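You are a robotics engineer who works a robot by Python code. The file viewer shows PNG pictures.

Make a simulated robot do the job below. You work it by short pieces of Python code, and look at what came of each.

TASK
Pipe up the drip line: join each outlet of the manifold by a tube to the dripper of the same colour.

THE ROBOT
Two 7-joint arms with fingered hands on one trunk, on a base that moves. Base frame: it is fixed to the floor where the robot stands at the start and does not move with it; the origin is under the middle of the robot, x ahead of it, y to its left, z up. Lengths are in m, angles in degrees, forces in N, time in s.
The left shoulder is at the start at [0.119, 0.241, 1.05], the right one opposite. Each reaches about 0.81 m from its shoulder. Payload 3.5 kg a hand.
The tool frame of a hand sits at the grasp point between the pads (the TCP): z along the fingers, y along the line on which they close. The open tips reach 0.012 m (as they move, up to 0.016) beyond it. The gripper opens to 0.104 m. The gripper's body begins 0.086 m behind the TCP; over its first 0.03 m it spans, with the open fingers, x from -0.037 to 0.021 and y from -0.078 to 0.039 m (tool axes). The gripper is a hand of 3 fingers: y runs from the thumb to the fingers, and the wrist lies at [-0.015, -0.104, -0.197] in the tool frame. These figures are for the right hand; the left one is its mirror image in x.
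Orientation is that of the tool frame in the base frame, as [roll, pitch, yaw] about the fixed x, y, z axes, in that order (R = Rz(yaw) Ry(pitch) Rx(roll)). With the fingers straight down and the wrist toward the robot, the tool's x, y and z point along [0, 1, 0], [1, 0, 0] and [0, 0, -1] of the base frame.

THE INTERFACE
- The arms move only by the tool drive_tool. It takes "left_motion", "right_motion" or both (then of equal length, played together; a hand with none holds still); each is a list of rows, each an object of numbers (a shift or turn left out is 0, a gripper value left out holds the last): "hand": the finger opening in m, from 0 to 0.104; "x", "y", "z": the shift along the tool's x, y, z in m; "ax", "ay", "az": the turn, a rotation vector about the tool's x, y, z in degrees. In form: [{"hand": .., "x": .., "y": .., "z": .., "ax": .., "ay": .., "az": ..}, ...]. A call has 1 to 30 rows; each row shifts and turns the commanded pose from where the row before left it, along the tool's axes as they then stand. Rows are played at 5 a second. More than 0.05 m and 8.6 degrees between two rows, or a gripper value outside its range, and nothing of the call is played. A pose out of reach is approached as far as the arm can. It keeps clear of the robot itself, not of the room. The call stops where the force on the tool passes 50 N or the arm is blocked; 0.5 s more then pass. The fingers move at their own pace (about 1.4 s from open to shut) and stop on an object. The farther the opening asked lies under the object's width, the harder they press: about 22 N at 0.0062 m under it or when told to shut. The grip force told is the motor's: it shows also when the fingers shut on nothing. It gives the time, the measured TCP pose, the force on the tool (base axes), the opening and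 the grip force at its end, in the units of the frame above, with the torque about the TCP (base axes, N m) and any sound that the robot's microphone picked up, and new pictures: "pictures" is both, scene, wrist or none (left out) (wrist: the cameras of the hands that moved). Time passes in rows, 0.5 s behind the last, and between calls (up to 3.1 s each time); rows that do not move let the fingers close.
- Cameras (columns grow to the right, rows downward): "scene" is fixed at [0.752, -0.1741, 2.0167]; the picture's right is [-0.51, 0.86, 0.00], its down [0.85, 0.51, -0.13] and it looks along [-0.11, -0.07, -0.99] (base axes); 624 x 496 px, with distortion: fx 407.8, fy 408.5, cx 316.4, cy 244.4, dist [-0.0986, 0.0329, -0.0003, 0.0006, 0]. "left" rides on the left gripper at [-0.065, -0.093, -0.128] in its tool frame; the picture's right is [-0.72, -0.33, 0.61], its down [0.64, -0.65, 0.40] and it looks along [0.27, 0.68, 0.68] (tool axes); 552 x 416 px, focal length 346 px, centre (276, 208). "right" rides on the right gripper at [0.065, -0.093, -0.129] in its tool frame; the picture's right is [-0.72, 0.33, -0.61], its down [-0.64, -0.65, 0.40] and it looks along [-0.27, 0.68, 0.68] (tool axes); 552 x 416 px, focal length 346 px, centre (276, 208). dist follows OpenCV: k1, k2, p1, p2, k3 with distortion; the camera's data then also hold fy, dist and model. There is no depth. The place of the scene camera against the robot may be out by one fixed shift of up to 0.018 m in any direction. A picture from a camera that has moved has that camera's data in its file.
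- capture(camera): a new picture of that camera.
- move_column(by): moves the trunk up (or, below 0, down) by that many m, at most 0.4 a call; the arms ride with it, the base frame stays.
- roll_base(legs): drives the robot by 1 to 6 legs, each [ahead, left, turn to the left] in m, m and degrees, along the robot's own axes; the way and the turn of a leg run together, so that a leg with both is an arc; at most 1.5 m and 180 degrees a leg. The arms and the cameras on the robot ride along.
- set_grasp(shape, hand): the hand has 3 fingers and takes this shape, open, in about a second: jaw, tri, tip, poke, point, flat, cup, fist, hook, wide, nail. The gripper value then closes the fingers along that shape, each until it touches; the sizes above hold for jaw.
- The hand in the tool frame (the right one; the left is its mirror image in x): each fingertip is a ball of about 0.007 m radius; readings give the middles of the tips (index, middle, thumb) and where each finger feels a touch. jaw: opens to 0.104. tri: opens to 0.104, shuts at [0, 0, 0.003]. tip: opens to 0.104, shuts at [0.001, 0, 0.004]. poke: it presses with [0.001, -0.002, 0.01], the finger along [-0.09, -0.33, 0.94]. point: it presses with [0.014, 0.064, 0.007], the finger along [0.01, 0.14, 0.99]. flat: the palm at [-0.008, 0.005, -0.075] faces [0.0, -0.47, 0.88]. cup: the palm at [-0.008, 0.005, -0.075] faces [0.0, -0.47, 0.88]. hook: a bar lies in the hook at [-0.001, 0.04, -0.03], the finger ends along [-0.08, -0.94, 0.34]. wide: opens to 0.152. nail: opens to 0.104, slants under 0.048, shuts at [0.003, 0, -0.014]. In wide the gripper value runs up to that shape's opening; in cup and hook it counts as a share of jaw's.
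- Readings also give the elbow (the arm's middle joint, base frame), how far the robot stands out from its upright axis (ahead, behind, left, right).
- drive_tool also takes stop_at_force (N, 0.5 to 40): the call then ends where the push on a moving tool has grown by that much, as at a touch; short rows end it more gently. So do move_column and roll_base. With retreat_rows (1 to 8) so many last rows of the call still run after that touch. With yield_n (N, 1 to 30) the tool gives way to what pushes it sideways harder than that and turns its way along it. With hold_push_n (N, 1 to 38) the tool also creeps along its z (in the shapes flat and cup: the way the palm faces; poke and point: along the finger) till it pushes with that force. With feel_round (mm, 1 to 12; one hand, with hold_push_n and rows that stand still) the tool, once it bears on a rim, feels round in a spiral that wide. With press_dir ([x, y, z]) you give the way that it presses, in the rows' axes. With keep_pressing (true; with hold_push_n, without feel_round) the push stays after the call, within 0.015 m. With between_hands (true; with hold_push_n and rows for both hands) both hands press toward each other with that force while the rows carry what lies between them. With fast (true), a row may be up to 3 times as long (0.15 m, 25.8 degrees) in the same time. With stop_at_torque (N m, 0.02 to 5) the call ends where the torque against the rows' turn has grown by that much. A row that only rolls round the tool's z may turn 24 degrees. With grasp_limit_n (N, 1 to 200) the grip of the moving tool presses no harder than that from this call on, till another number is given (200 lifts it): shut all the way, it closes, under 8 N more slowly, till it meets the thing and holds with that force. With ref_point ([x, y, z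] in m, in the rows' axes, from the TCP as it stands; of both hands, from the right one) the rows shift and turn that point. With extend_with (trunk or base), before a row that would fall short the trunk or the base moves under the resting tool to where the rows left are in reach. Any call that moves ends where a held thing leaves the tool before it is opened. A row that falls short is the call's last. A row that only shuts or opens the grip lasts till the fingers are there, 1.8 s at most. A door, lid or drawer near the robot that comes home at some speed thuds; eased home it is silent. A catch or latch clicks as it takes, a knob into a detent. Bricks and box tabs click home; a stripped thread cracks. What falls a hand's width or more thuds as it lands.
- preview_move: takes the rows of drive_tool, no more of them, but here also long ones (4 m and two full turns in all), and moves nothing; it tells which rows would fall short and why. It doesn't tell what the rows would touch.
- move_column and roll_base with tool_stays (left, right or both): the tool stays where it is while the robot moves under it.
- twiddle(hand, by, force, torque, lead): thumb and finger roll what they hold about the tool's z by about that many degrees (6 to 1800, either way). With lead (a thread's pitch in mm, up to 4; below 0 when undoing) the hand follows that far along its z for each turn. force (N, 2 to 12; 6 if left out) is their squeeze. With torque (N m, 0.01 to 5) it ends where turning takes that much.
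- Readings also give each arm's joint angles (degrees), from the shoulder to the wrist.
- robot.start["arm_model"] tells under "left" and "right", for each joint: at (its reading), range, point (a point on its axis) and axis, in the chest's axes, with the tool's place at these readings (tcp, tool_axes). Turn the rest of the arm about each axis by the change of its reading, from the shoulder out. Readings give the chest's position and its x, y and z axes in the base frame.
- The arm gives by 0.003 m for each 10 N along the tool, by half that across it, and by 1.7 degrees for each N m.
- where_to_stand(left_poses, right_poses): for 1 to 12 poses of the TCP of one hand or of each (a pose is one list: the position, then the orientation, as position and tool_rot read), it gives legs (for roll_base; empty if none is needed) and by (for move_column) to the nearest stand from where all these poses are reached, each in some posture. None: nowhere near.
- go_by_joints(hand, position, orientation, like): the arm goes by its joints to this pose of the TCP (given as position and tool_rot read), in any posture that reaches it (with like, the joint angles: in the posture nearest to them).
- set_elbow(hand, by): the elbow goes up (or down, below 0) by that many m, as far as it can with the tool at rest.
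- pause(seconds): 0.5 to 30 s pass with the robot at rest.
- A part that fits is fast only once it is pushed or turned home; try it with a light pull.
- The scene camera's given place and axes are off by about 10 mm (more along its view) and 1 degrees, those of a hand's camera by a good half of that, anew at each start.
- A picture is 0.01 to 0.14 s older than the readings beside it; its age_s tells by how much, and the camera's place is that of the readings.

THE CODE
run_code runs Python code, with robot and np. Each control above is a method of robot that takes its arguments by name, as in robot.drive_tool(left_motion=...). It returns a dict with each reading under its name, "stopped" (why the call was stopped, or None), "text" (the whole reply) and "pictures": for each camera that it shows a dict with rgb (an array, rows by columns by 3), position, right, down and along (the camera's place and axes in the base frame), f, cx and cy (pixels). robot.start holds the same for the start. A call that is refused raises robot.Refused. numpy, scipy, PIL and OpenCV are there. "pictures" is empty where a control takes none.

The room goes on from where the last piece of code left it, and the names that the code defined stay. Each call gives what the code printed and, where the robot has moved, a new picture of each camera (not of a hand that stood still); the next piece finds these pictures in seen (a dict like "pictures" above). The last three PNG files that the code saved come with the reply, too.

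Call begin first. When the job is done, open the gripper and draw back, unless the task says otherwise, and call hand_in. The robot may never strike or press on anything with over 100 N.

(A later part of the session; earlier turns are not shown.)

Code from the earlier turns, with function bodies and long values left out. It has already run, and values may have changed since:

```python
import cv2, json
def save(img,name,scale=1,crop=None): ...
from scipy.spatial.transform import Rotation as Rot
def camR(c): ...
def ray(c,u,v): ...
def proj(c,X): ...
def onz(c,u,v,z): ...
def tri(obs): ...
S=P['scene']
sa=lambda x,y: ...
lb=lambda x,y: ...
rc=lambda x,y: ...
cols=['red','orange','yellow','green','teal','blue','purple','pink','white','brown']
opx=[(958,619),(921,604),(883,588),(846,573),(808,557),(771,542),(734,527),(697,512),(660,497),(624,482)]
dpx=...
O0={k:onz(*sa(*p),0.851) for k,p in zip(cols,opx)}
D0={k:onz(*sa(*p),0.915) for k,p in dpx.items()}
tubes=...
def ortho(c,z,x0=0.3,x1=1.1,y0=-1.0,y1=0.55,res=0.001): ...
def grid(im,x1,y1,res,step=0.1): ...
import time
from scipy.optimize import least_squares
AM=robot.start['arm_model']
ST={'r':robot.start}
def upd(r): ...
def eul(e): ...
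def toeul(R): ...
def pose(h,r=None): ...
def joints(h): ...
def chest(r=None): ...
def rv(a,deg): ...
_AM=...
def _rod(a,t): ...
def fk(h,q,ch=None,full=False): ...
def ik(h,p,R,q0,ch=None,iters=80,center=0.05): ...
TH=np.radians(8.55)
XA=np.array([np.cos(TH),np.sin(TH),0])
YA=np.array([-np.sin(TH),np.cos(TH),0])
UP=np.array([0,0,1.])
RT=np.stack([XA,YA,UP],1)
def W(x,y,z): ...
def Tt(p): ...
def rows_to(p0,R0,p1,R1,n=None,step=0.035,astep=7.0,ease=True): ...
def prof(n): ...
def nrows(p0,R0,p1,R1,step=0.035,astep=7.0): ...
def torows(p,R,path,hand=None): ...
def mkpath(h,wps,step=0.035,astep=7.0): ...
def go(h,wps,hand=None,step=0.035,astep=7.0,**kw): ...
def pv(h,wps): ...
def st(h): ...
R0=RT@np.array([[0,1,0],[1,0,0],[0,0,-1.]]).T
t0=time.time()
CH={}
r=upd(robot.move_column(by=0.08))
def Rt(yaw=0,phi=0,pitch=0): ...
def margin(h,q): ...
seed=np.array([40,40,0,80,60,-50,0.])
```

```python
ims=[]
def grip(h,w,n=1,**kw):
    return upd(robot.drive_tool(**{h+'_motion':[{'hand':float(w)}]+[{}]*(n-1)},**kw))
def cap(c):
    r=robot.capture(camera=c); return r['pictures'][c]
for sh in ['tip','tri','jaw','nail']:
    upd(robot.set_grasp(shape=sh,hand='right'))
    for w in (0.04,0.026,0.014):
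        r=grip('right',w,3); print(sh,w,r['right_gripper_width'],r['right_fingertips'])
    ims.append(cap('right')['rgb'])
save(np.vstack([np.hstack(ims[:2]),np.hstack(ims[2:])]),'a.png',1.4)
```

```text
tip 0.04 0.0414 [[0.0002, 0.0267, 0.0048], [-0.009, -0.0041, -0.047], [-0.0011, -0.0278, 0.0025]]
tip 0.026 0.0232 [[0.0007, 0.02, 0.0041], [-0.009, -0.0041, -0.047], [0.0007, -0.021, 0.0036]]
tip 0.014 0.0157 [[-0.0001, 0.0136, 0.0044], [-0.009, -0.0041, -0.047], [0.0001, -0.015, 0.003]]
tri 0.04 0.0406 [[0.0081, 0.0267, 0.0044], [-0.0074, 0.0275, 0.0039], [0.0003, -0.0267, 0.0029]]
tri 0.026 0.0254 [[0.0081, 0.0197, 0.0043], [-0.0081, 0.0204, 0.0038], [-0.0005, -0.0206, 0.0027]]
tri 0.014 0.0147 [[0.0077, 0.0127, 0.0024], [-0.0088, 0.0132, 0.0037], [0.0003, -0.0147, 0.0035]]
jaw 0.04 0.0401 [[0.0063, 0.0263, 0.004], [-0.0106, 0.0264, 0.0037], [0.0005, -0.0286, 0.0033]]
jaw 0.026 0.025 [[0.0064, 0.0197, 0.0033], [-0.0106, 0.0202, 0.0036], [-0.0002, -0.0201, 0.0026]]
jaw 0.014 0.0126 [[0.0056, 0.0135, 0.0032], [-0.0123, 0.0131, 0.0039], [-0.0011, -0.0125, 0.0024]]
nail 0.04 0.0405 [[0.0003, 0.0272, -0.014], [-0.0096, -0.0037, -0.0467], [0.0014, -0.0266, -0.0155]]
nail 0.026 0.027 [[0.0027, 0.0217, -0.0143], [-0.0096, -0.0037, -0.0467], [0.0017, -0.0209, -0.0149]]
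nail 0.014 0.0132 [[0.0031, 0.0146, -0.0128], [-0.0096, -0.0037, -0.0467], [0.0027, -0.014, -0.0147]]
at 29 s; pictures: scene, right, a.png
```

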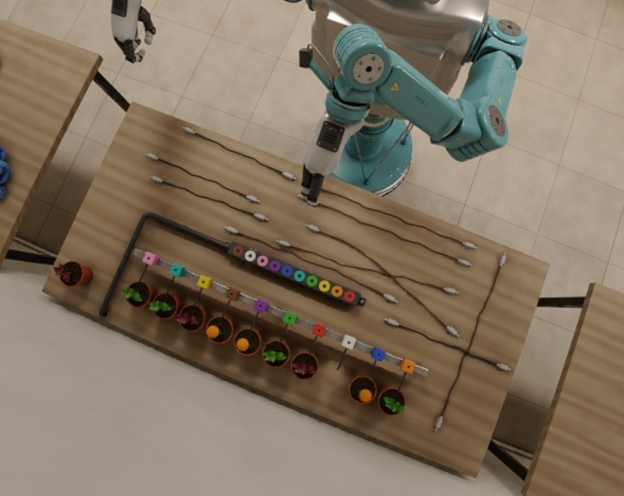

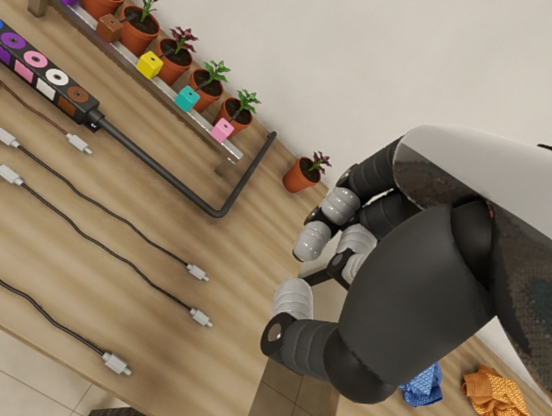

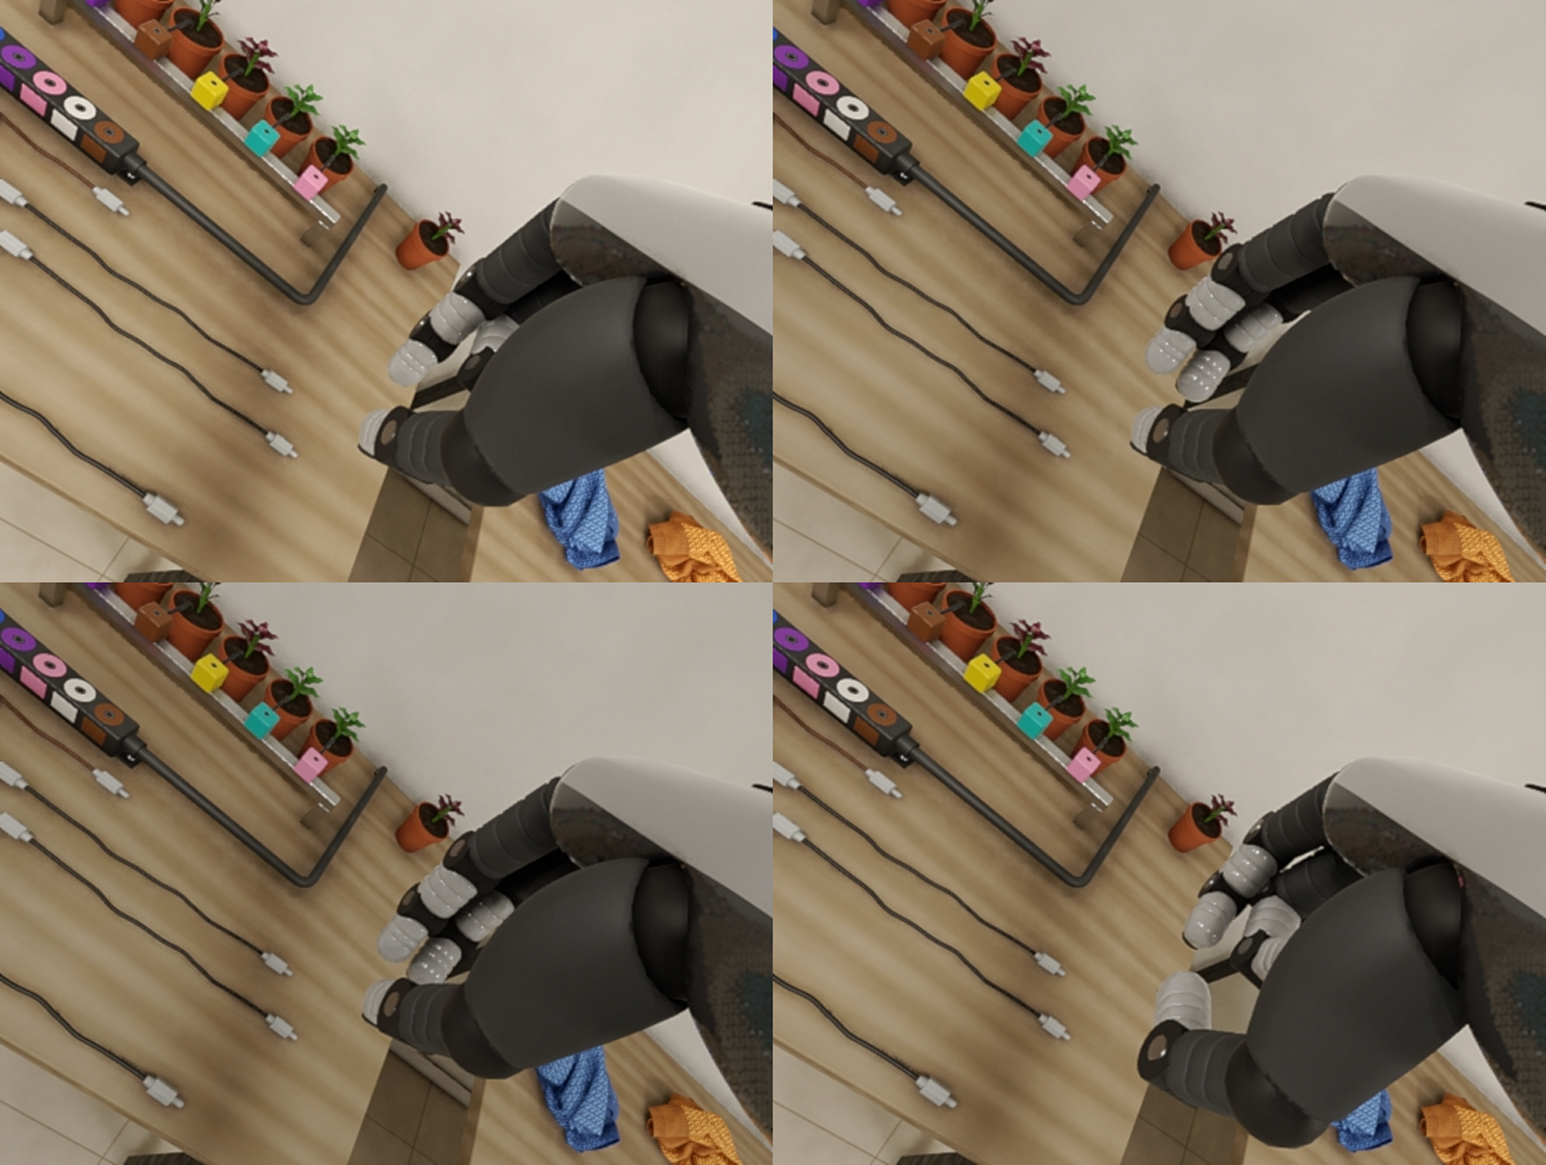

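```python
def chshift(c,dx=0,dy=0): return (CH[c][0]+W(dx,dy,0),CH[c][1])
seed=np.array([40,60,0,80,60,-50,0.])
for c in (0.08,0.16):
  print('col',c)
  ch=chshift(c,0.1)
  for nm,p,R in [('pick',W(0.55,-0.55,0.815),Rt(0,45)),('pickC',W(0.5,-0.35,0.815),Rt(0,45)),('pickN',W(0.41,-0.5,0.815),Rt(0,45)),('man B',W(0.68,-0.5,0.87),Rt(0,-45)),('man AB',W(0.68,-0.4,0.87),Rt(45,-45)),('man A',W(0.68,-0.4,0.87),Rt(80,-45)),
             ('dr B',W(0.8,-0.45,0.935),Rt(0,-45)),('dr AB',W(0.8,-0.45,0.935),Rt(45,-45)),('dr A',W(0.8,-0.45,0.935),Rt(80,-45))]:
    q,e,ea=ik('right',p,R,seed,ch); print(nm,q.round(0),round(e,3),round(ea,1),Tt(fk('right',q,ch,True)[2][3]))
upd(robot.set_grasp(shape='tip',hand='right'))
upd(robot.set_grasp(shape='tip',hand='left'))
grip('right',0.035); grip('left',0.035)
VIEWS=[]
def view(h,tag=''):
    r=robot.capture(camera=h); c=r['pictures'][h]; c=dict(c); c['hand']=h; c['pose']=pose(h,r) if h+'_position' in r else pose(h); c['tag']=tag; VIEWS.append(c); return c
go('right',[(W(0.50,-0.62,0.93),Rt(0,20))]); st('right')
c=view('right'); save(c['rgb'],'a.png',2.5)
```

```text
col 0.08
pick [  4.  45.  -6. 121.  63. -48.  36.] 0.0 0.0 [ 0.1872 -0.8026  0.9115]
pickC [ 14.  24. -40. 131.  14. -60.  68.] 0.0 0.0 [ 0.2234 -0.6994  0.8491]
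pickN [-28.  30.   4. 142.  48. -51.  32.] 0.026 3.5 [ 0.0433 -0.7443  0.9107]
man B [  46.  -10.  -33.   87.  -43. -101.    2.] 0.0 0.0 [ 0.3755 -0.5275  0.9025]
man AB [ 60.  12. -64. 103.  -0. -88.   5.] 0.0 0.0 [ 0.4203 -0.6341  0.9415]
man A [ 57.  28. -58. 110.  29. -59. -28.] 0.0 0.0 [ 0.3977 -0.7138  0.9492]
dr B [ 92. -17. -75.  25.  15. -85.  28.] 0.0 0.0 [ 0.4666 -0.4818  1.0955]
dr AB [ 79.  16. -66.  81.  20. -72.  -1.] 0.0 0.0 [ 0.4675 -0.6503  1.0311]
dr A [ 74.  26. -55.  82.  53. -52. -49.] 0.0 0.0 [ 0.4456 -0.7032  1.0171]
col 0.16
pick [  4.  37. -12. 103.  67. -42.  19.] 0.0 0.0 [ 0.1751 -0.7687  0.9655]
pickC [  7.  21. -38. 113.  17. -44.  58.] 0.0 0.0 [ 0.1851 -0.6835  0.9238]
pickN [-26.  32.  -7. 127.  50. -37.  26.] 0.0 0.0 [ 0.0475 -0.7519  0.9805]
man B [ 48.  -2. -48.  70. -27. -95.  22.] 0.0 0.0 [ 0.3726 -0.5625  0.997 ]
man AB [ 48.  10. -62.  89.  -8. -72.   5.] 0.0 0.0 [ 0.3685 -0.6195  0.9924]
man A [ 45.  23. -56.  95.  25. -46. -36.] 0.0 0.0 [ 0.3517 -0.6907  0.9974]
dr B [ 77. -15. -62.  26.  -4. -77.  30.] 0.029 2.1 [ 0.4345 -0.4935  1.1266]
dr AB [ 67.  10. -63.  67.  11. -59.  -2.] 0.0 0.0 [ 0.4298 -0.6226  1.0744]
dr A [ 65.  20. -56.  68.  55. -41. -60.] 0.0 0.0 [ 0.4166 -0.6763  1.0713]
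right T [ 0.4983 -0.6198  0.9302] rot [-179.7, -19.8, 98.6] F [0.3, -0.3, -0.2] w 0.0356 g 0.1 q [24.7, 45.7, -13.6, 113.4, 50.5, -72.0, 34.4]
at 37 s; pictures: scene, right, left, a.png
```

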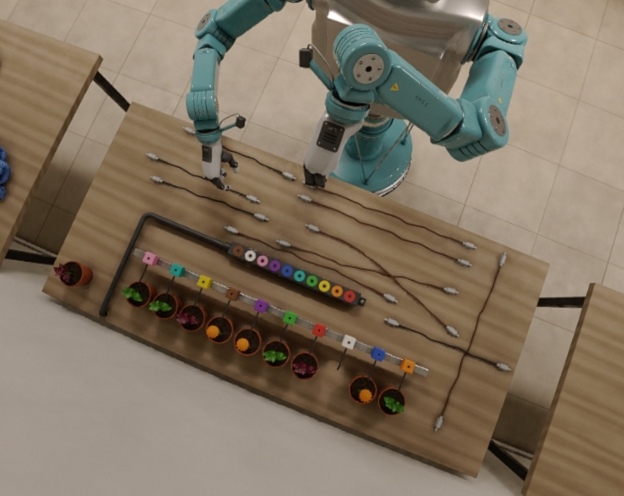

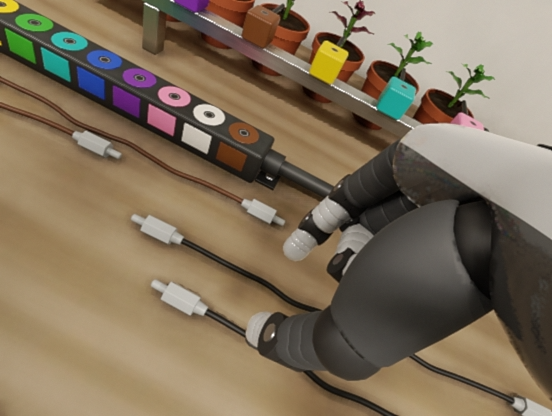

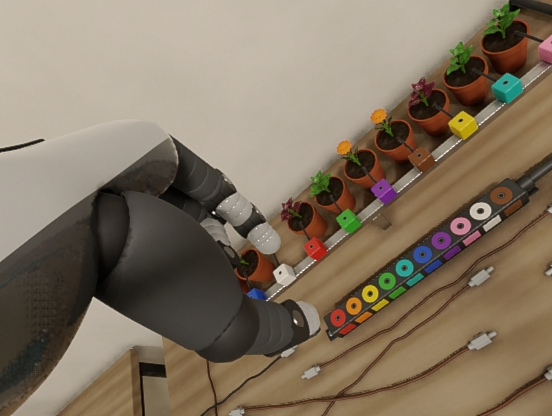

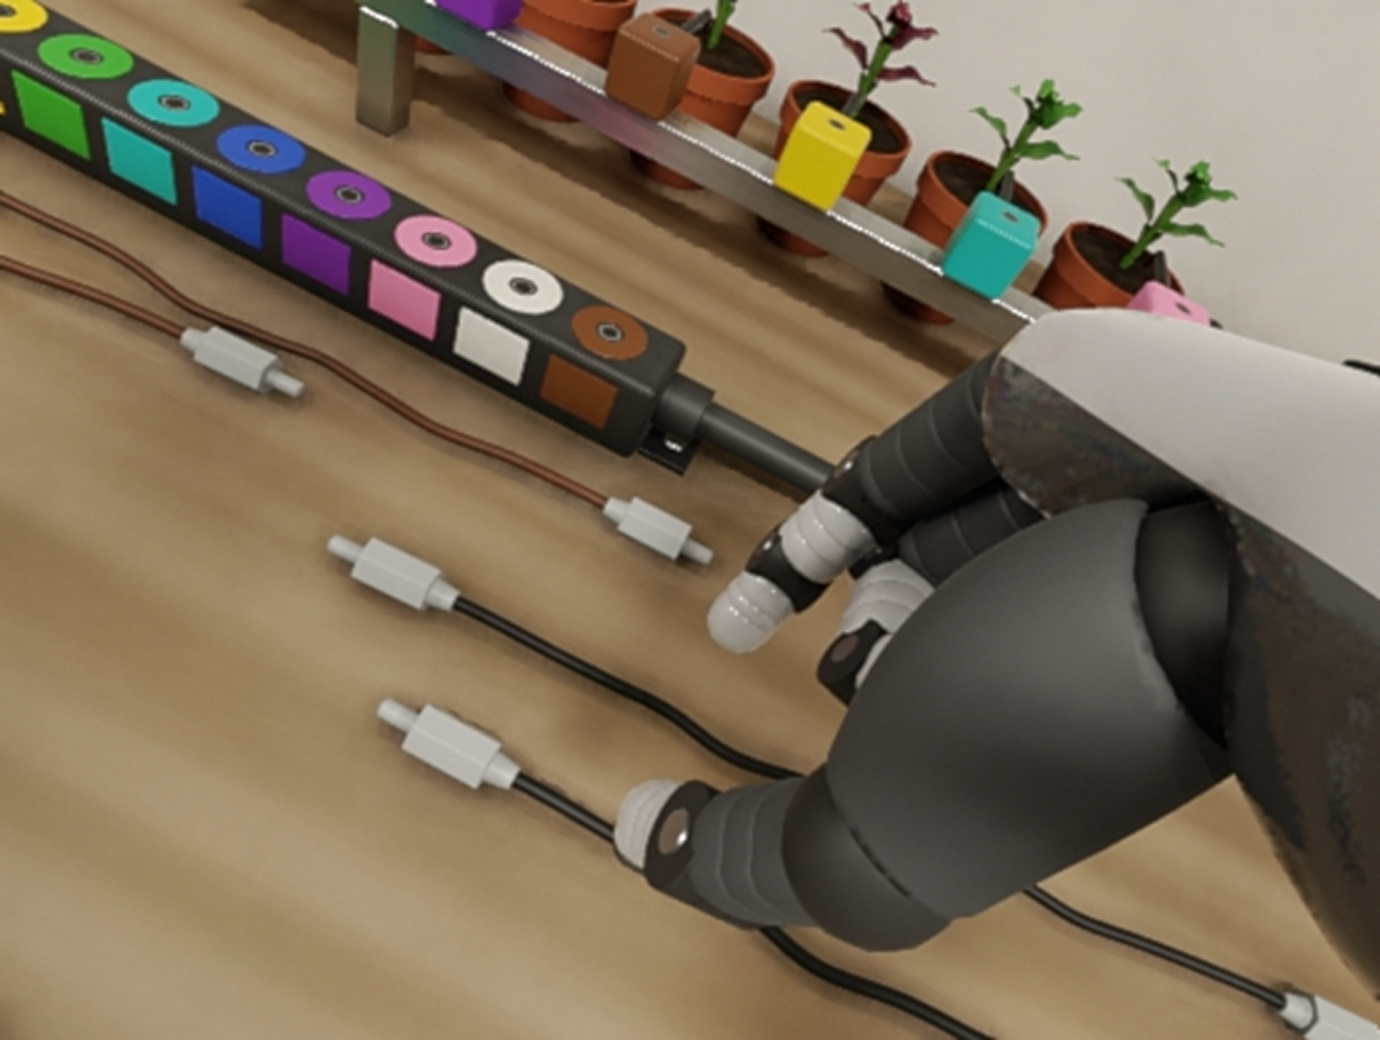

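```python
go('left',[(W(0.48,-0.1,1.15),Rt(0,-10)),(W(0.45,0.08,1.05),Rt(0,-20))]); st('left')
r=upd(robot.roll_base(legs=[[0.08,0,0]])); print(r['robot x, y, heading'])
ps=[(W(0.68,-0.50,0.98),Rt(0,0)),(W(0.72,-0.52,1.03),Rt(0,-20)),(W(0.70,-0.45,1.0),Rt(40,-25)),(W(0.70,-0.40,1.0),Rt(70,-35)),(W(0.66,-0.45,0.98),Rt(-20,25)),(W(0.74,-0.62,1.02),Rt(20,10))]
ims=[]
for p,R in ps:
    print(pv('right',[(p,R)])['text'][:60])
    go('right',[(p,R)]); upd(robot.pause(seconds=0.5)); st('right'); ims.append(view('right','cal')['rgb'])
save(np.vstack([np.hstack(ims[:3]),np.hstack(ims[3:])]),'a.png',1)
```

```text
left T [0.4514 0.0791 1.0501] rot [179.7, 20.0, 98.6] F [-0.6, 0.0, -0.2] w 0.0342 g 0.1 q [77.6, 94.8, -69.1, 106.2, 102.5, -50.8, 15.1]
[0.1256, -0.3332, 8.5]
every row is in reach
right fingertips at the last pose, as 
right T [ 0.6809 -0.5006  0.9801] rot [-179.9, -0.3, 98.2] F [0.1, -0.7, -0.6] w 0.0356 g 0.0 q [59.5, 19.8, -40.0, 91.7, 25.3, -91.4, 38.2]
every row is in reach
right fingertips at the last pose, as 
right T [ 0.7186 -0.5198  1.0307] rot [179.8, 20.1, 98.6] F [0.6, -0.1, 0.4] w 0.0356 g 0.2 q [74.2, 13.1, -49.8, 76.3, 17.8, -97.6, 28.9]
every row is in reach
right fingertips at the last pose, as 
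right T [ 0.7004 -0.4498  0.9997] rot [-179.9, 25.1, 138.8] F [-0.2, -0.2, -0.6] w 0.0356 g 0.1 q [68.6, 18.3, -54.0, 88.3, 30.7, -79.7, 3.0]
every row is in reach
right fingertips at the last pose, as 
right T [ 0.6997 -0.3993  1.0003] rot [179.6, 35.0, 168.1] F [0.8, -0.1, -0.4] w 0.0356 g 0.0 q [68.6, 19.9, -57.7, 89.7, 41.4, -64.3, -23.4]
every row is in reach
right fingertips at the last pose, as 
right T [ 0.6609 -0.4508  0.9798] rot [-179.8, -24.5, 78.8] F [0.3, 1.1, 0.2] w 0.0356 g 0.0 q [45.8, 13.3, -29.8, 103.2, 15.0, -89.7, 62.3]
every row is in reach
right fingertips at the last pose, as 
off target 0.0035 m 0.1 deg
right T [ 0.7368 -0.6215  1.0199] rot [180.0, -10.1, 118.5] F [-0.1, 0.4, 0.0] w 0.0356 g 0.2 q [69.4, 26.4, -24.5, 61.2, 53.9, -80.9, -7.1]
at 58 s; pictures: scene, right, left, a.png
```

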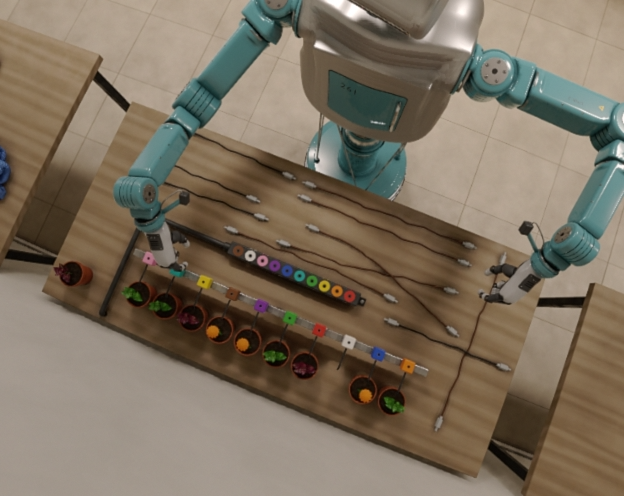

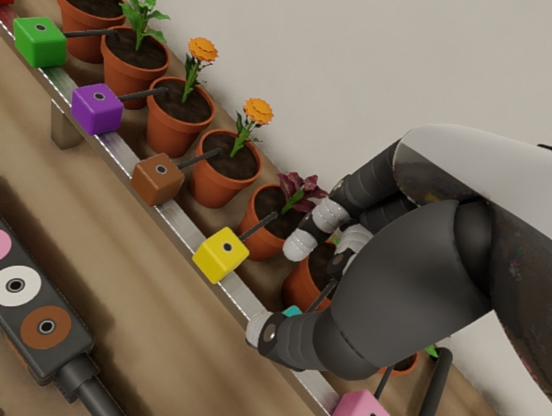

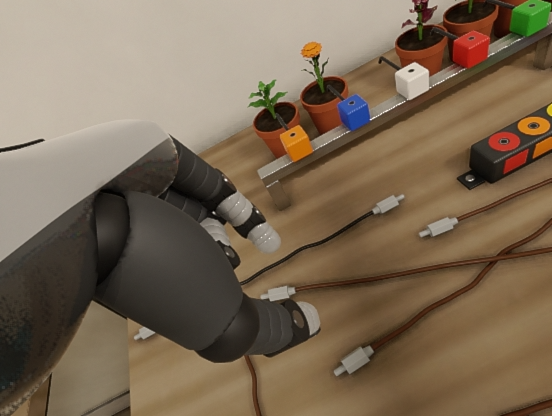

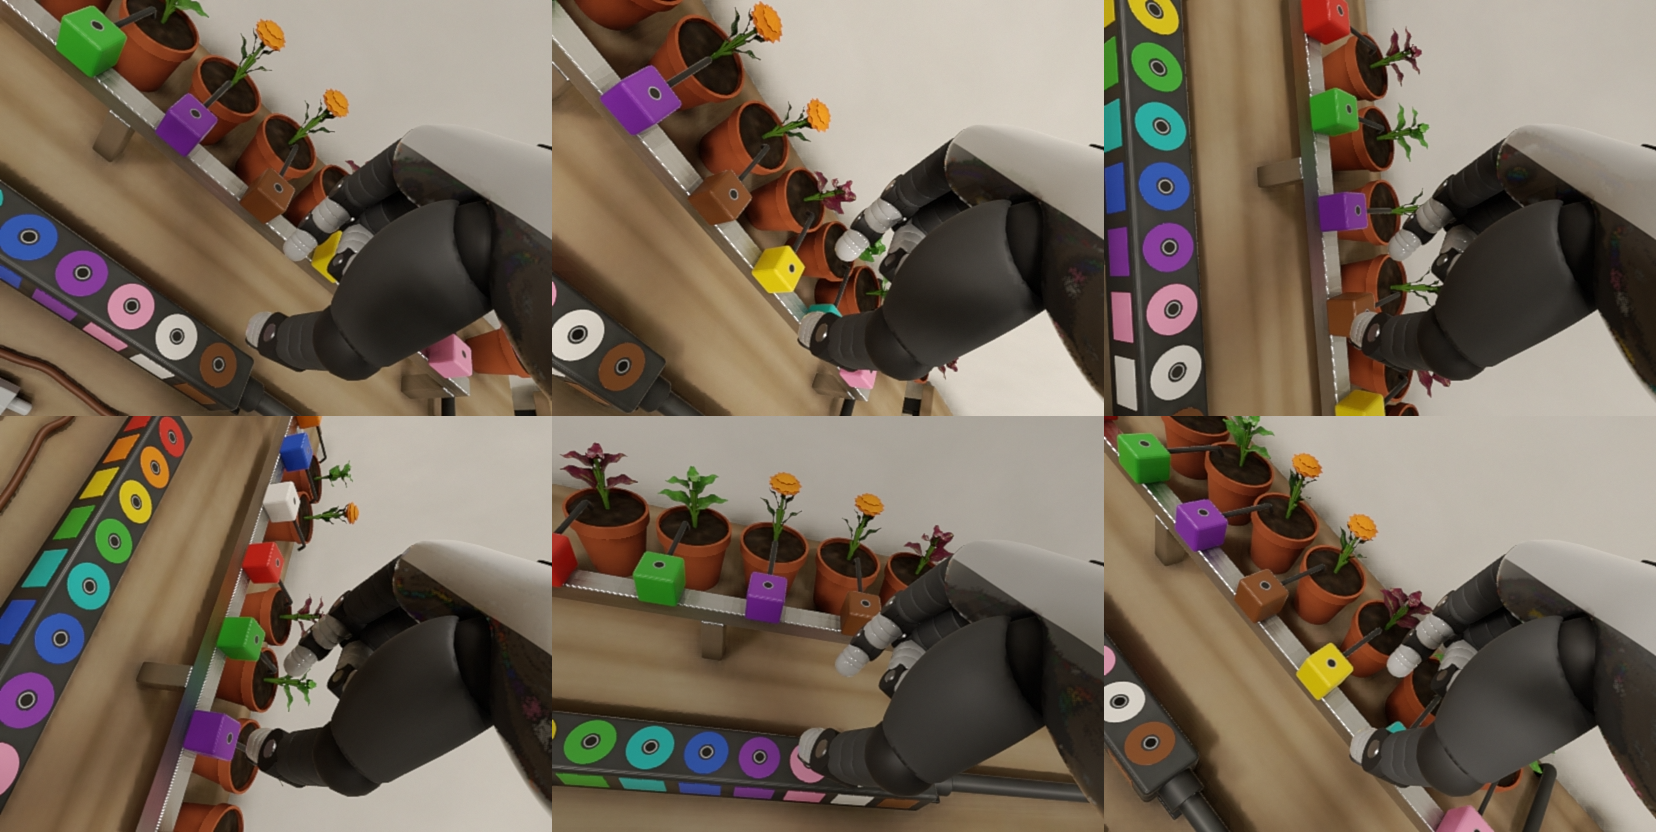

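```python
go('right',[(W(0.74,-0.70,1.05),Rt(0,10))]); upd(robot.pause(seconds=0.5)); view('right','cal')
go('right',[(W(0.55,-0.80,1.05),Rt(0,20))]); upd(robot.pause(seconds=0.5)); view('right','cal')
ps=[(W(0.74,-0.02,1.05),Rt(0,-10)),(W(0.74,-0.11,1.02),Rt(-20,-10)),(W(0.68,-0.23,0.98),Rt(0,0)),(W(0.72,-0.21,1.03),Rt(0,20)),(W(0.70,-0.28,1.0),Rt(-40,25)),(W(0.70,-0.33,1.0),Rt(-70,35)),(W(0.66,-0.28,0.98),Rt(20,-25)),(W(0.55,0.03,1.05),Rt(0,-20))]
ims=[]
for p,R in ps:
    t=pv('left',[(p,R)])['text']
    if not t.startswith('every'): print(t); continue
    go('left',[(p,R)]); upd(robot.pause(seconds=0.5)); st('left'); ims.append(view('left','cal')['rgb'])
def sheet(ims,nc,name,scale=1):
    ims=list(ims)
    while len(ims)%nc: ims.append(np.zeros_like(ims[0]))
    save(np.vstack([np.hstack(ims[i:i+nc]) for i in range(0,len(ims),nc)]),name,scale)
sheet(ims,3,'a.png')
```

```text
off target 0.0047 m 0.3 deg
left T [ 0.7416 -0.0217  1.0494] rot [-179.9, 10.0, 98.8] F [0.2, 0.1, 0.3] w 0.0341 g 0.1 q [88.6, 45.9, -69.0, 66.0, 75.1, -63.4, 22.0]
left T [ 0.7398 -0.1086  1.0213] rot [-179.7, 10.0, 78.3] F [0.8, -0.1, 0.5] w 0.0341 g 0.0 q [86.4, 37.9, -69.3, 62.4, 83.7, -61.5, 3.7]
left T [ 0.6811 -0.2298  0.9788] rot [179.5, 0.3, 98.5] F [0.6, -0.1, 0.2] w 0.0341 g 0.1 q [85.7, 30.0, -81.5, 91.1, 47.2, -74.7, 63.9]
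left T [ 0.7177 -0.21    1.0296] rot [-179.8, -20.5, 98.5] F [0.3, -0.2, 0.9] w 0.0341 g 0.0 q [95.4, 17.5, -86.2, 73.7, 46.9, -86.3, 49.6]
left T [ 0.7009 -0.2801  0.9988] rot [180.0, -24.6, 58.5] F [0.6, 0.5, -0.1] w 0.0341 g 0.1 q [92.2, 21.8, -88.7, 86.0, 48.3, -65.1, 24.9]
left T [ 0.701  -0.3314  1.0017] rot [179.9, -35.4, 28.8] F [-0.5, 0.1, 0.0] w 0.0341 g 0.1 q [93.0, 22.0, -92.6, 87.7, 51.6, -47.4, -0.9]
left T [ 0.6592 -0.2784  0.9803] rot [-180.0, 24.9, 118.3] F [-0.6, 0.3, -0.1] w 0.0341 g 0.1 q [70.9, 30.2, -68.1, 102.4, 33.5, -77.2, 94.3]
left T [0.5504 0.0299 1.0484] rot [180.0, 20.2, 98.6] F [0.5, 0.2, -0.1] w 0.0341 g 0.1 q [64.3, 88.1, -54.2, 109.9, 92.7, -52.0, 27.6]
at 81 s; pictures: scene, right, left, a.png
```

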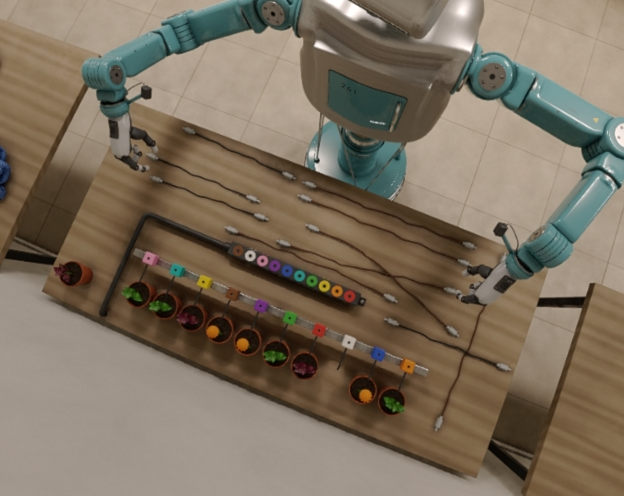

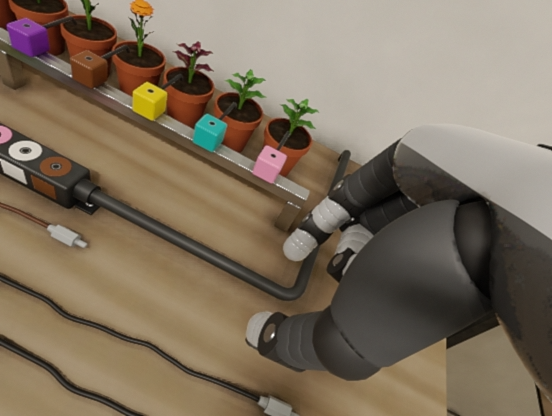

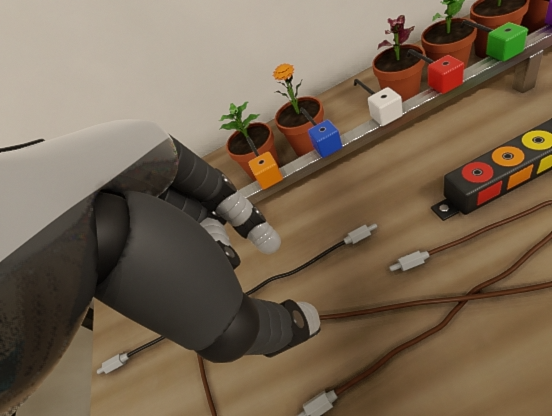

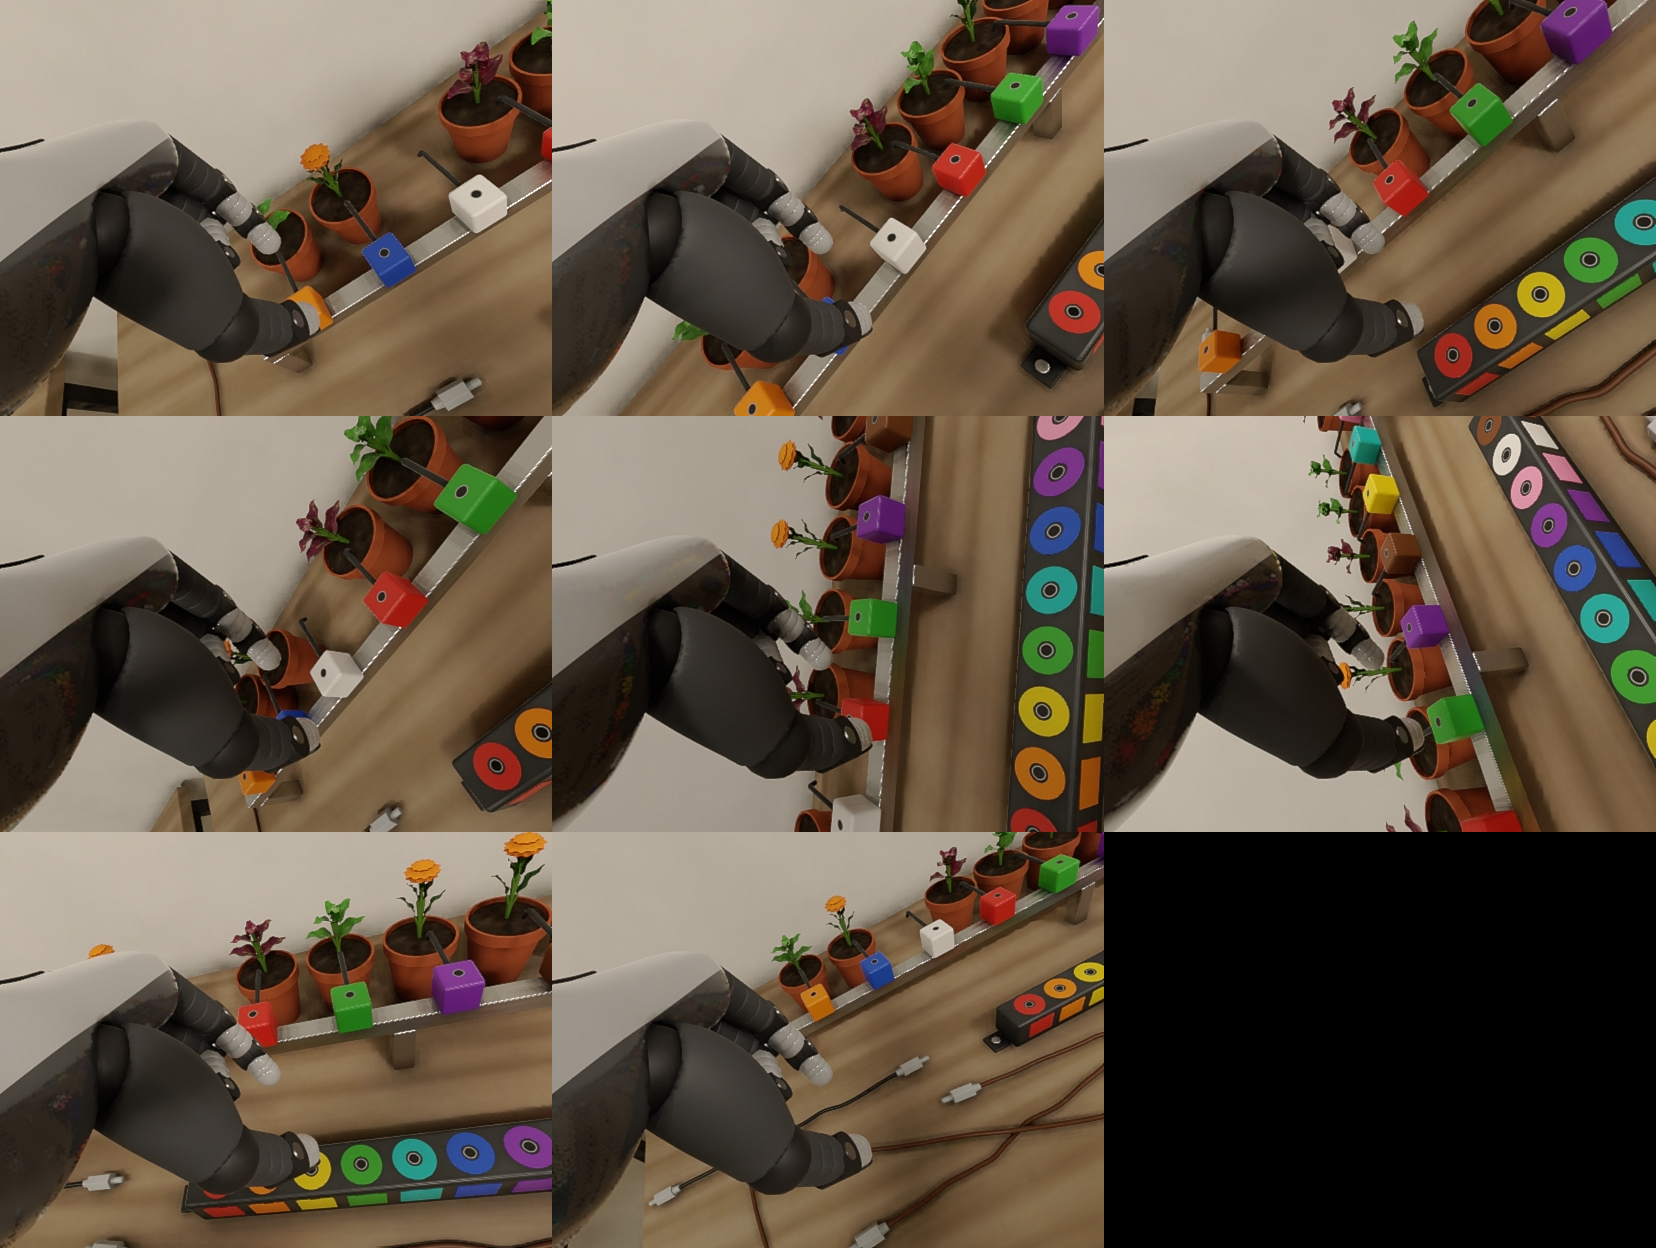

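```python
def patch(c,ctr,half=0.02,res=0.00025,ax=None):
    n=int(round(half/res)); g=np.arange(-n,n+1)*res
    e1,e2=ax or (-YA,-XA)
    pts=ctr+g[None,:,None]*e1+g[:,None,None]*e2
    uv=proj(c,pts.reshape(-1,3)).reshape(2*n+1,2*n+1,2).astype(np.float32)
    return cv2.remap(c['rgb'],uv[...,0],uv[...,1],cv2.INTER_CUBIC),pts,uv
HUE=dict(red=(200,35,30),orange=(220,125,20),yellow=(215,190,25),green=(65,160,45),teal=(45,175,165),blue=(45,80,175),purple=(130,45,160),pink=(220,130,165),white=(215,205,190),brown=(125,70,40))
def findhole(c,ctr,col,kind,search=0.009):
    q=(ctr-c['position'])@camR(c)
    if q[2]<0.05: return None
    u,v=proj(c,ctr); H,Wd=c['rgb'].shape[:2]
    if not(10<u<Wd-10 and 10<v<H-10): return None
    res=0.00025; im,pts,uv=patch(c,ctr,0.022,res); f=im.astype(np.float32)
    if col=='white': m=np.clip((f.mean(2)-110)/60,0,1)
    else:
        ref=np.array(HUE[col],np.float32); ref-=ref.mean(); nr=np.linalg.norm(ref); ref/=nr
        d=f-f.mean(2,keepdims=True); m=np.clip((d@ref)/(nr*0.75),0,1.0)
    rh=0.0062 if kind=='O' else 0.0043
    k=int(0.0105/res); yy,xx=np.mgrid[-k:k+1,-k:k+1]*res; rr=np.hypot(xx,yy)
    inn=(rr<rh).astype(np.float32); out=((rr>rh)&(rr<rh+0.004)).astype(np.float32)
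    sc=cv2.filter2D(m,-1,out/out.sum()-inn/inn.sum())
    n=im.shape[0]//2; s=int(search/res); sub=sc[n-s:n+s+1,n-s:n+s+1]
    i,j=np.unravel_index(sub.argmax(),sub.shape); score=sub.max(); i+=n-s; j+=n-s
    w=np.clip(sc[i-6:i+7,j-6:j+7]-score*0.9,0,None); gi,gj=np.mgrid[-6:7,-6:7]
    if w.sum()<=0: return None
    X=pts[i,j]+res*((w*gj).sum()/w.sum()*(-YA)+(w*gi).sum()/w.sum()*(-XA))
    return proj(c,X),float(score),X
SK={('O',k):O0[k].copy() for k in cols}; SK.update({('D',k):D0[k].copy() for k in cols})
for k in SK: SK[k]+=W(0.001,-0.002,0)
OBS=[]
for i,c in enumerate(VIEWS):
    for (kind,k),X in SK.items():
        r=findhole(c,X,k,kind)
        if r and r[1]>0.5: OBS.append((i,(kind,k),r[0])); print(i,c['hand'],kind,k,round(r[1],2),(Tt(r[2]-X)*1000).round(1))
```

```text
0 right O green 0.55 [3.7 6.9 0. ]
0 right O teal 0.64 [4.1 7.  0. ]
0 right O blue 0.67 [4.2 6.  0. ]
0 right O purple 0.68 [4.2 5.2 0. ]
0 right O pink 0.53 [4.2 4.2 0. ]
0 right O white 0.74 [4.3 3.6 0. ]
0 right O brown 0.53 [4.5 2.  0. ]
1 right O blue 0.83 [-4.5  1.9  0. ]
1 right O purple 0.83 [-4.8  0.3  0. ]
1 right O pink 0.68 [-5.  -1.1  0. ]
1 right O white 0.89 [-5.3 -2.6  0. ]
1 right O brown 0.67 [-5.2 -4.8  0. ]
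1 right D green 0.75 [3.7 6.4 0. ]
1 right D purple 0.7 [4.5 2.7 0. ]
1 right D brown 0.59 [ 4.8 -3.   0. ]
2 right O white 0.84 [-6.3 -2.7  0. ]
2 right O brown 0.71 [-6.3 -5.   0. ]
2 right D purple 0.84 [3.6 2.4 0. ]
2 right D brown 0.64 [ 3.6 -3.7  0. ]
3 right O green 0.76 [3.4 8.9 0. ]
3 right O teal 0.83 [3.7 7.7 0. ]
3 right O blue 0.83 [3.5 5.5 0. ]
3 right O purple 0.84 [3.2 3.3 0. ]
3 right O pink 0.7 [2.9 1.2 0. ]
3 right O white 0.92 [ 2.7 -0.9  0. ]
4 right O blue 0.84 [5.  9.3 0. ]
4 right O purple 0.86 [4.8 6.7 0. ]
5 right O green 0.76 [-8.5  1.3  0. ]
5 right O teal 0.8 [-8.2  1.3  0. ]
5 right O blue 0.8 [-8.3  0.1  0. ]
5 right O purple 0.75 [-8.6 -1.1  0. ]
5 right D green 0.71 [-2.4  3.   0. ]
5 right D purple 0.71 [-1.8  0.6  0. ]
5 right D brown 0.61 [-1.7 -3.5  0. ]
6 right O white 0.8 [-5.6  5.4  0. ]
6 right O brown 0.7 [-5.8  4.   0. ]
6 right D yellow 0.71 [0.  3.6 0. ]
6 right D purple 0.52 [ 0.6 10.   0. ]
6 right D brown 0.63 [0.7 7.7 0. ]
7 right D yellow 0.72 [-3.4  4.4  0. ]
7 right D teal 0.81 [-3.   1.3  0. ]
8 right O white 0.7 [-3.7  4.1  0. ]
8 right O brown 0.52 [-3.7  3.4  0. ]
8 right D teal 0.56 [0.7 2.8 0. ]
9 left D blue 0.81 [-1.8  2.6  0. ]
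9 left D white 0.81 [-1.4  1.   0. ]
10 left O red 0.74 [-4.5 -1.7  0. ]
10 left D red 0.69 [ 0.7 -2.1  0. ]
10 left D green 0.71 [ 2.2 -5.3  0. ]
10 left D purple 0.74 [ 3.5 -8.3  0. ]
10 left D white 0.83 [0.1 0.7 0. ]
11 left O red 0.72 [-3.3  6.   0. ]
11 left O orange 0.71 [-3.   4.5  0. ]
11 left O yellow 0.72 [-2.2  4.2  0. ]
11 left O green 0.77 [-1.9  2.7  0. ]
11 left O teal 0.63 [-0.8  2.8  0. ]
11 left D red 0.66 [3.5 8.  0. ]
11 left D green 0.73 [5.4 4.4 0. ]
11 left D purple 0.74 [6.9 0.9 0. ]
12 left O red 0.74 [-4.4  7.2  0. ]
12 left D red 0.67 [1.  9.8 0. ]
12 left D green 0.81 [2.8 6.8 0. ]
13 left O orange 0.72 [-2.7  4.6  0. ]
13 left O yellow 0.75 [-1.8  4.4  0. ]
13 left O green 0.78 [-1.5  2.9  0. ]
13 left O teal 0.84 [-0.7  2.7  0. ]
13 left O blue 0.83 [-0.3  1.4  0. ]
13 left O purple 0.78 [-0.   0.1  0. ]
13 left D green 0.65 [6.4 4.8 0. ]
13 left D purple 0.58 [8.1 1.3 0. ]
14 left O green 0.78 [-0.7 -0.   0. ]
14 left O teal 0.84 [-0.  -0.6  0. ]
14 left O blue 0.83 [ 0.3 -2.4  0. ]
14 left O purple 0.8 [ 0.6 -4.2  0. ]
14 left O pink 0.62 [ 0.8 -5.8  0. ]
14 left O white 0.83 [ 1.1 -7.5  0. ]
14 left D green 0.59 [9.8 1.  0. ]
15 left O green 0.75 [-0.8  3.8  0. ]
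15 left O teal 0.82 [-0.1  3.7  0. ]
15 left O blue 0.83 [0.1 2.5 0. ]
15 left O purple 0.82 [0.2 1.3 0. ]
15 left D red 0.63 [4.  8.7 0. ]
15 left D green 0.7 [5.6 5.6 0. ]
15 left D purple 0.77 [7.  2.8 0. ]
16 left O red 0.62 [ 0.9 -3.3  0. ]
16 left O orange 0.6 [ 1.2 -4.9  0. ]
16 left O yellow 0.6 [ 2.1 -5.2  0. ]
16 left D blue 0.59 [ 5.1 -0.3  0. ]
16 left D white 0.75 [ 5.9 -1.9  0. ]
at 81 s; pictures: none, as the robot has not moved
```

```python
CAL={'left':np.zeros(7),'right':np.zeros(7),'scene':np.zeros(7)}
def fix(c,h=None,par=None):
    h=h or c['hand']; par=CAL[h] if par is None else par
    d=dict(c); Rc=camR(c); u,_,vt=np.linalg.svd(Rc); Rc=u@vt
    Rn=Rc@Rot.from_rotvec(par[3:6]).as_matrix()
    d['position']=np.array(c['position'])+Rc@par[:3]; d['right'],d['down'],d['along']=Rn.T
    d['f']=c['f']*(1+par[6])
    if 'fy' in c: d['fy']=c['fy']*(1+par[6])
    return d
keys=list(SK)
def BA(OBS,free_f=False):
    vs=sorted(set(o[0] for o in OBS))
    def unpack(x):
        cal={'left':x[:7],'right':x[7:14]}; pts={k:x[14+3*i:17+3*i] for i,k in enumerate(keys)}
        dv={v:x[74+6*i:80+6*i] for i,v in enumerate(vs)}
        return cal,pts,dv
    def res(x):
        cal,pts,dv=unpack(x); out=[]
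        cs={v:fix(VIEWS[v],par=cal[VIEWS[v]['hand']]+np.r_[dv[v],0]) for v in vs}
        for v,k,uv in OBS: out+=list((proj(cs[v],pts[k])-uv)/0.3)
        for h in cal: out+=list(cal[h]/np.array([.006]*3+[.015]*3+[0.01 if free_f else 1e-5]))
        for v in vs: out+=list(dv[v]/np.array([.0004]*3+[.002]*3))
        for kind in 'OD':
            A=np.array([Tt(pts[k]) for k in keys if k[0]==kind]); A=A[np.argsort(A[:,1])]; t=np.arange(10)
            for j in range(3):
                pf=np.polyfit(t,A[:,j],1 if j<2 else 0); out+=list((A[:,j]-np.polyval(pf,t))/0.0002)
        return np.array(out)
    x0=np.r_[CAL['left'],CAL['right'],np.concatenate([SK[k] for k in keys]),np.zeros(6*len(vs))]
    s=least_squares(res,x0,loss='soft_l1',f_scale=2,x_scale=0.001)
    cal,pts,dv=unpack(s.x); rr=res(s.x)[:2*len(OBS)]*0.3
    print('rms px',rr.std(),'max',np.abs(rr).max(),len(OBS),'dv',np.std([dv[v] for v in vs],0))
    return cal,pts
cal,pts=BA(OBS); CAL.update(cal); SK.update(pts)
OBS=[]
for i,c in enumerate(VIEWS):
    cf=fix(c)
    for (kind,k),X in SK.items():
        r=findhole(cf,X,k,kind,0.004)
        if r and r[1]>0.5 and np.linalg.norm(r[2]-X)<0.0035: OBS.append((i,(kind,k),r[0]))
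cal,pts=BA(OBS,True); print(cal)
cal,pts=BA(OBS); CAL.update(cal); SK.update(pts); print(cal)
for k in keys: print(k,Tt(SK[k]))
```

```text
rms px 0.07938608351863218 max 0.4229610321908695 89 dv [0.0002 0.0002 0.0001 0.0013 0.0011 0.0008]
rms px 0.08120482995297207 max 0.4729399993898369 102 dv [0.0002 0.0002 0.0002 0.0013 0.0013 0.0006]
{'left': array([-0.0001,  0.0016, -0.0042,  0.002 , -0.0005,  0.008 ,  0.0016]), 'right': array([-0.0045, -0.0009,  0.0002,  0.0095, -0.0056,  0.0019, -0.0015])}
rms px 0.08305028502954817 max 0.5034658998852137 102 dv [0.0002 0.0002 0.0002 0.0013 0.0013 0.0006]
{'left': array([-0.0001,  0.0015, -0.0039,  0.0016, -0.0006,  0.0079,  0.    ]), 'right': array([-0.0044, -0.0008, -0.0001,  0.01  , -0.0058,  0.0018, -0.    ])}
('O', 'red') [ 0.6724 -0.197   0.8617]
('O', 'orange') [ 0.6725 -0.235   0.8617]
('O', 'yellow') [ 0.6725 -0.273   0.8617]
('O', 'green') [ 0.6727 -0.311   0.8618]
('O', 'teal') [ 0.6728 -0.349   0.8616]
('O', 'blue') [ 0.6729 -0.387   0.8617]
('O', 'purple') [ 0.6729 -0.425   0.8617]
('O', 'pink') [ 0.673  -0.463   0.8617]
('O', 'white') [ 0.6731 -0.5011  0.8617]
('O', 'brown') [ 0.6731 -0.5391  0.8617]
('D', 'red') [ 0.7878 -0.2417  0.9263]
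('D', 'orange') [0.7873 0.0105 0.9263]
('D', 'yellow') [ 0.7884 -0.5779  0.9263]
('D', 'green') [ 0.7879 -0.3257  0.9264]
('D', 'teal') [ 0.7885 -0.6618  0.9263]
('D', 'blue') [ 0.7875 -0.0735  0.9263]
('D', 'purple') [ 0.7881 -0.4097  0.9264]
('D', 'pink') [ 0.7887 -0.7459  0.9263]
('D', 'white') [ 0.7876 -0.1577  0.9264]
('D', 'brown') [ 0.7883 -0.4937  0.9264]
at 81 s; pictures: none, as the robot has not moved
```

```python
obs=[(SK[('O',k)],np.array(sa(*p)[1:])) for k,p in zip(cols,opx)]+[(SK[('D',k)],np.array(sa(*p)[1:])) for k,p in dpx.items()]
def res(x):
    c=fix(S,par=np.r_[x,0]); return np.r_[np.concatenate([(proj(c,X)-uv)/0.25 for X,uv in obs]),x/np.array([.012]*3+[.02]*3)]
s=least_squares(res,np.zeros(6),x_scale=0.001); CAL['scene']=np.r_[s.x,0]; print(s.x,(s.fun[:40]*0.25).std())
def scene():
    c=dict(cap('scene')); c['hand']='scene'; return fix(c)
Sf=fix(S,'scene')
for k,t in tubes.items():
    print(k,Tt(onz(Sf,*sa(*t[0])[1:],0.823)),Tt(onz(Sf,*sa(*t[-1])[1:],0.823)))
go('right',[(W(0.56,-0.59,0.90),Rt(0,40))]); upd(robot.pause(seconds=0.5)); c1=fix(view('right','plug')); st('right')
go('right',[(W(0.56,-0.57,0.88),Rt(30,0))]); upd(robot.pause(seconds=0.5)); c2=fix(view('right','plug')); st('right')
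save(c1['rgb'],'a.png',4,(0,100,350,416)); save(c2['rgb'],'b.png',4,(0,100,350,416))
```

```text
Traceback (most recent call last):
  File "code13", line 5, in <module>
    s=least_squares(res,np.zeros(6),x_scale=0.001); CAL['scene']=np.r_[s.x,0]; print(s.x,(s.fun[:40]*0.25).std())
  File "code13", line 4, in res
    c=fix(S,par=np.r_[x,0]); return np.r_[np.concatenate([(proj(c,X)-uv)/0.25 for X,uv in obs]),x/np.array([.012]*3+[.02]*3)]
  File "code12", line 4, in fix
    h=h or c['hand']; par=CAL[h] if par is None else par
           ~^^^^^^^^
KeyError: 'hand'
at 81 s; pictures: none, as the robot has not moved
```

```python
def res(x):
    c=fix(S,'scene',par=np.r_[x,0]); return np.r_[np.concatenate([(proj(c,X)-uv)/0.25 for X,uv in obs]),x/np.array([.012]*3+[.02]*3)]
s=least_squares(res,np.zeros(6),x_scale=0.001); CAL['scene']=np.r_[s.x,0]; print(s.x,(s.fun[:40]*0.25).std())
def scene():
    c=dict(cap('scene')); c['hand']='scene'; return fix(c)
Sf=fix(S,'scene')
for k,t in tubes.items():
    print(k,Tt(onz(Sf,*sa(*t[0])[1:],0.823)),Tt(onz(Sf,*sa(*t[-1])[1:],0.823)))
go('right',[(W(0.56,-0.59,0.90),Rt(0,40))]); upd(robot.pause(seconds=0.5)); c1=fix(view('right','plug')); st('right')
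go('right',[(W(0.56,-0.57,0.88),Rt(30,0))]); upd(robot.pause(seconds=0.5)); c2=fix(view('right','plug')); st('right')
save(c1['rgb'],'a.png',4,(0,100,350,416)); save(c2['rgb'],'b.png',4,(0,100,350,416))
```

```text
[ 0.0143  0.0056  0.0015  0.0102 -0.0074 -0.0001] 0.12464393786301774
k1 [ 0.3863 -0.8466  0.823 ] [ 0.404 -0.498  0.823]
k2 [ 0.504  -0.9199  0.823 ] [ 0.5107 -0.5709  0.823 ]
k3 [ 0.5658 -0.874   0.823 ] [ 0.5532 -0.5261  0.823 ]
b1 [ 0.4066 -0.4291  0.823 ] [0.3978 0.0847 0.823 ]
b2 [ 0.4501 -0.4263  0.823 ] [0.4517 0.0843 0.823 ]
b3 [ 0.5259 -0.3703  0.823 ] [0.6517 0.1198 0.823 ]
b4 [ 0.6013 -0.431   0.823 ] [0.545  0.0754 0.823 ]
b5 [ 0.6224 -0.5921  0.823 ] [ 0.6321 -0.0818  0.823 ]
k4 [ 0.695  -0.0534  0.823 ] [0.6943 0.2966 0.823 ]
b6 [0.3986 0.1918 0.823 ] [0.9114 0.1767 0.823 ]
off target 0.0031 m 0.6 deg
right T [ 0.5583 -0.5922  0.8985] rot [179.8, -40.1, 98.1] F [0.3, 0.5, 0.1] w 0.0356 g 0.0 q [11.0, 30.4, 3.3, 109.1, 60.5, -67.1, 21.4]
right T [ 0.5595 -0.568   0.8816] rot [179.8, 0.0, 128.7] F [-0.2, 0.1, -0.6] w 0.0356 g 0.1 q [26.1, 36.1, -21.5, 113.4, 42.2, -76.4, 3.0]
at 87 s; pictures: scene, right, a.png, b.png
```

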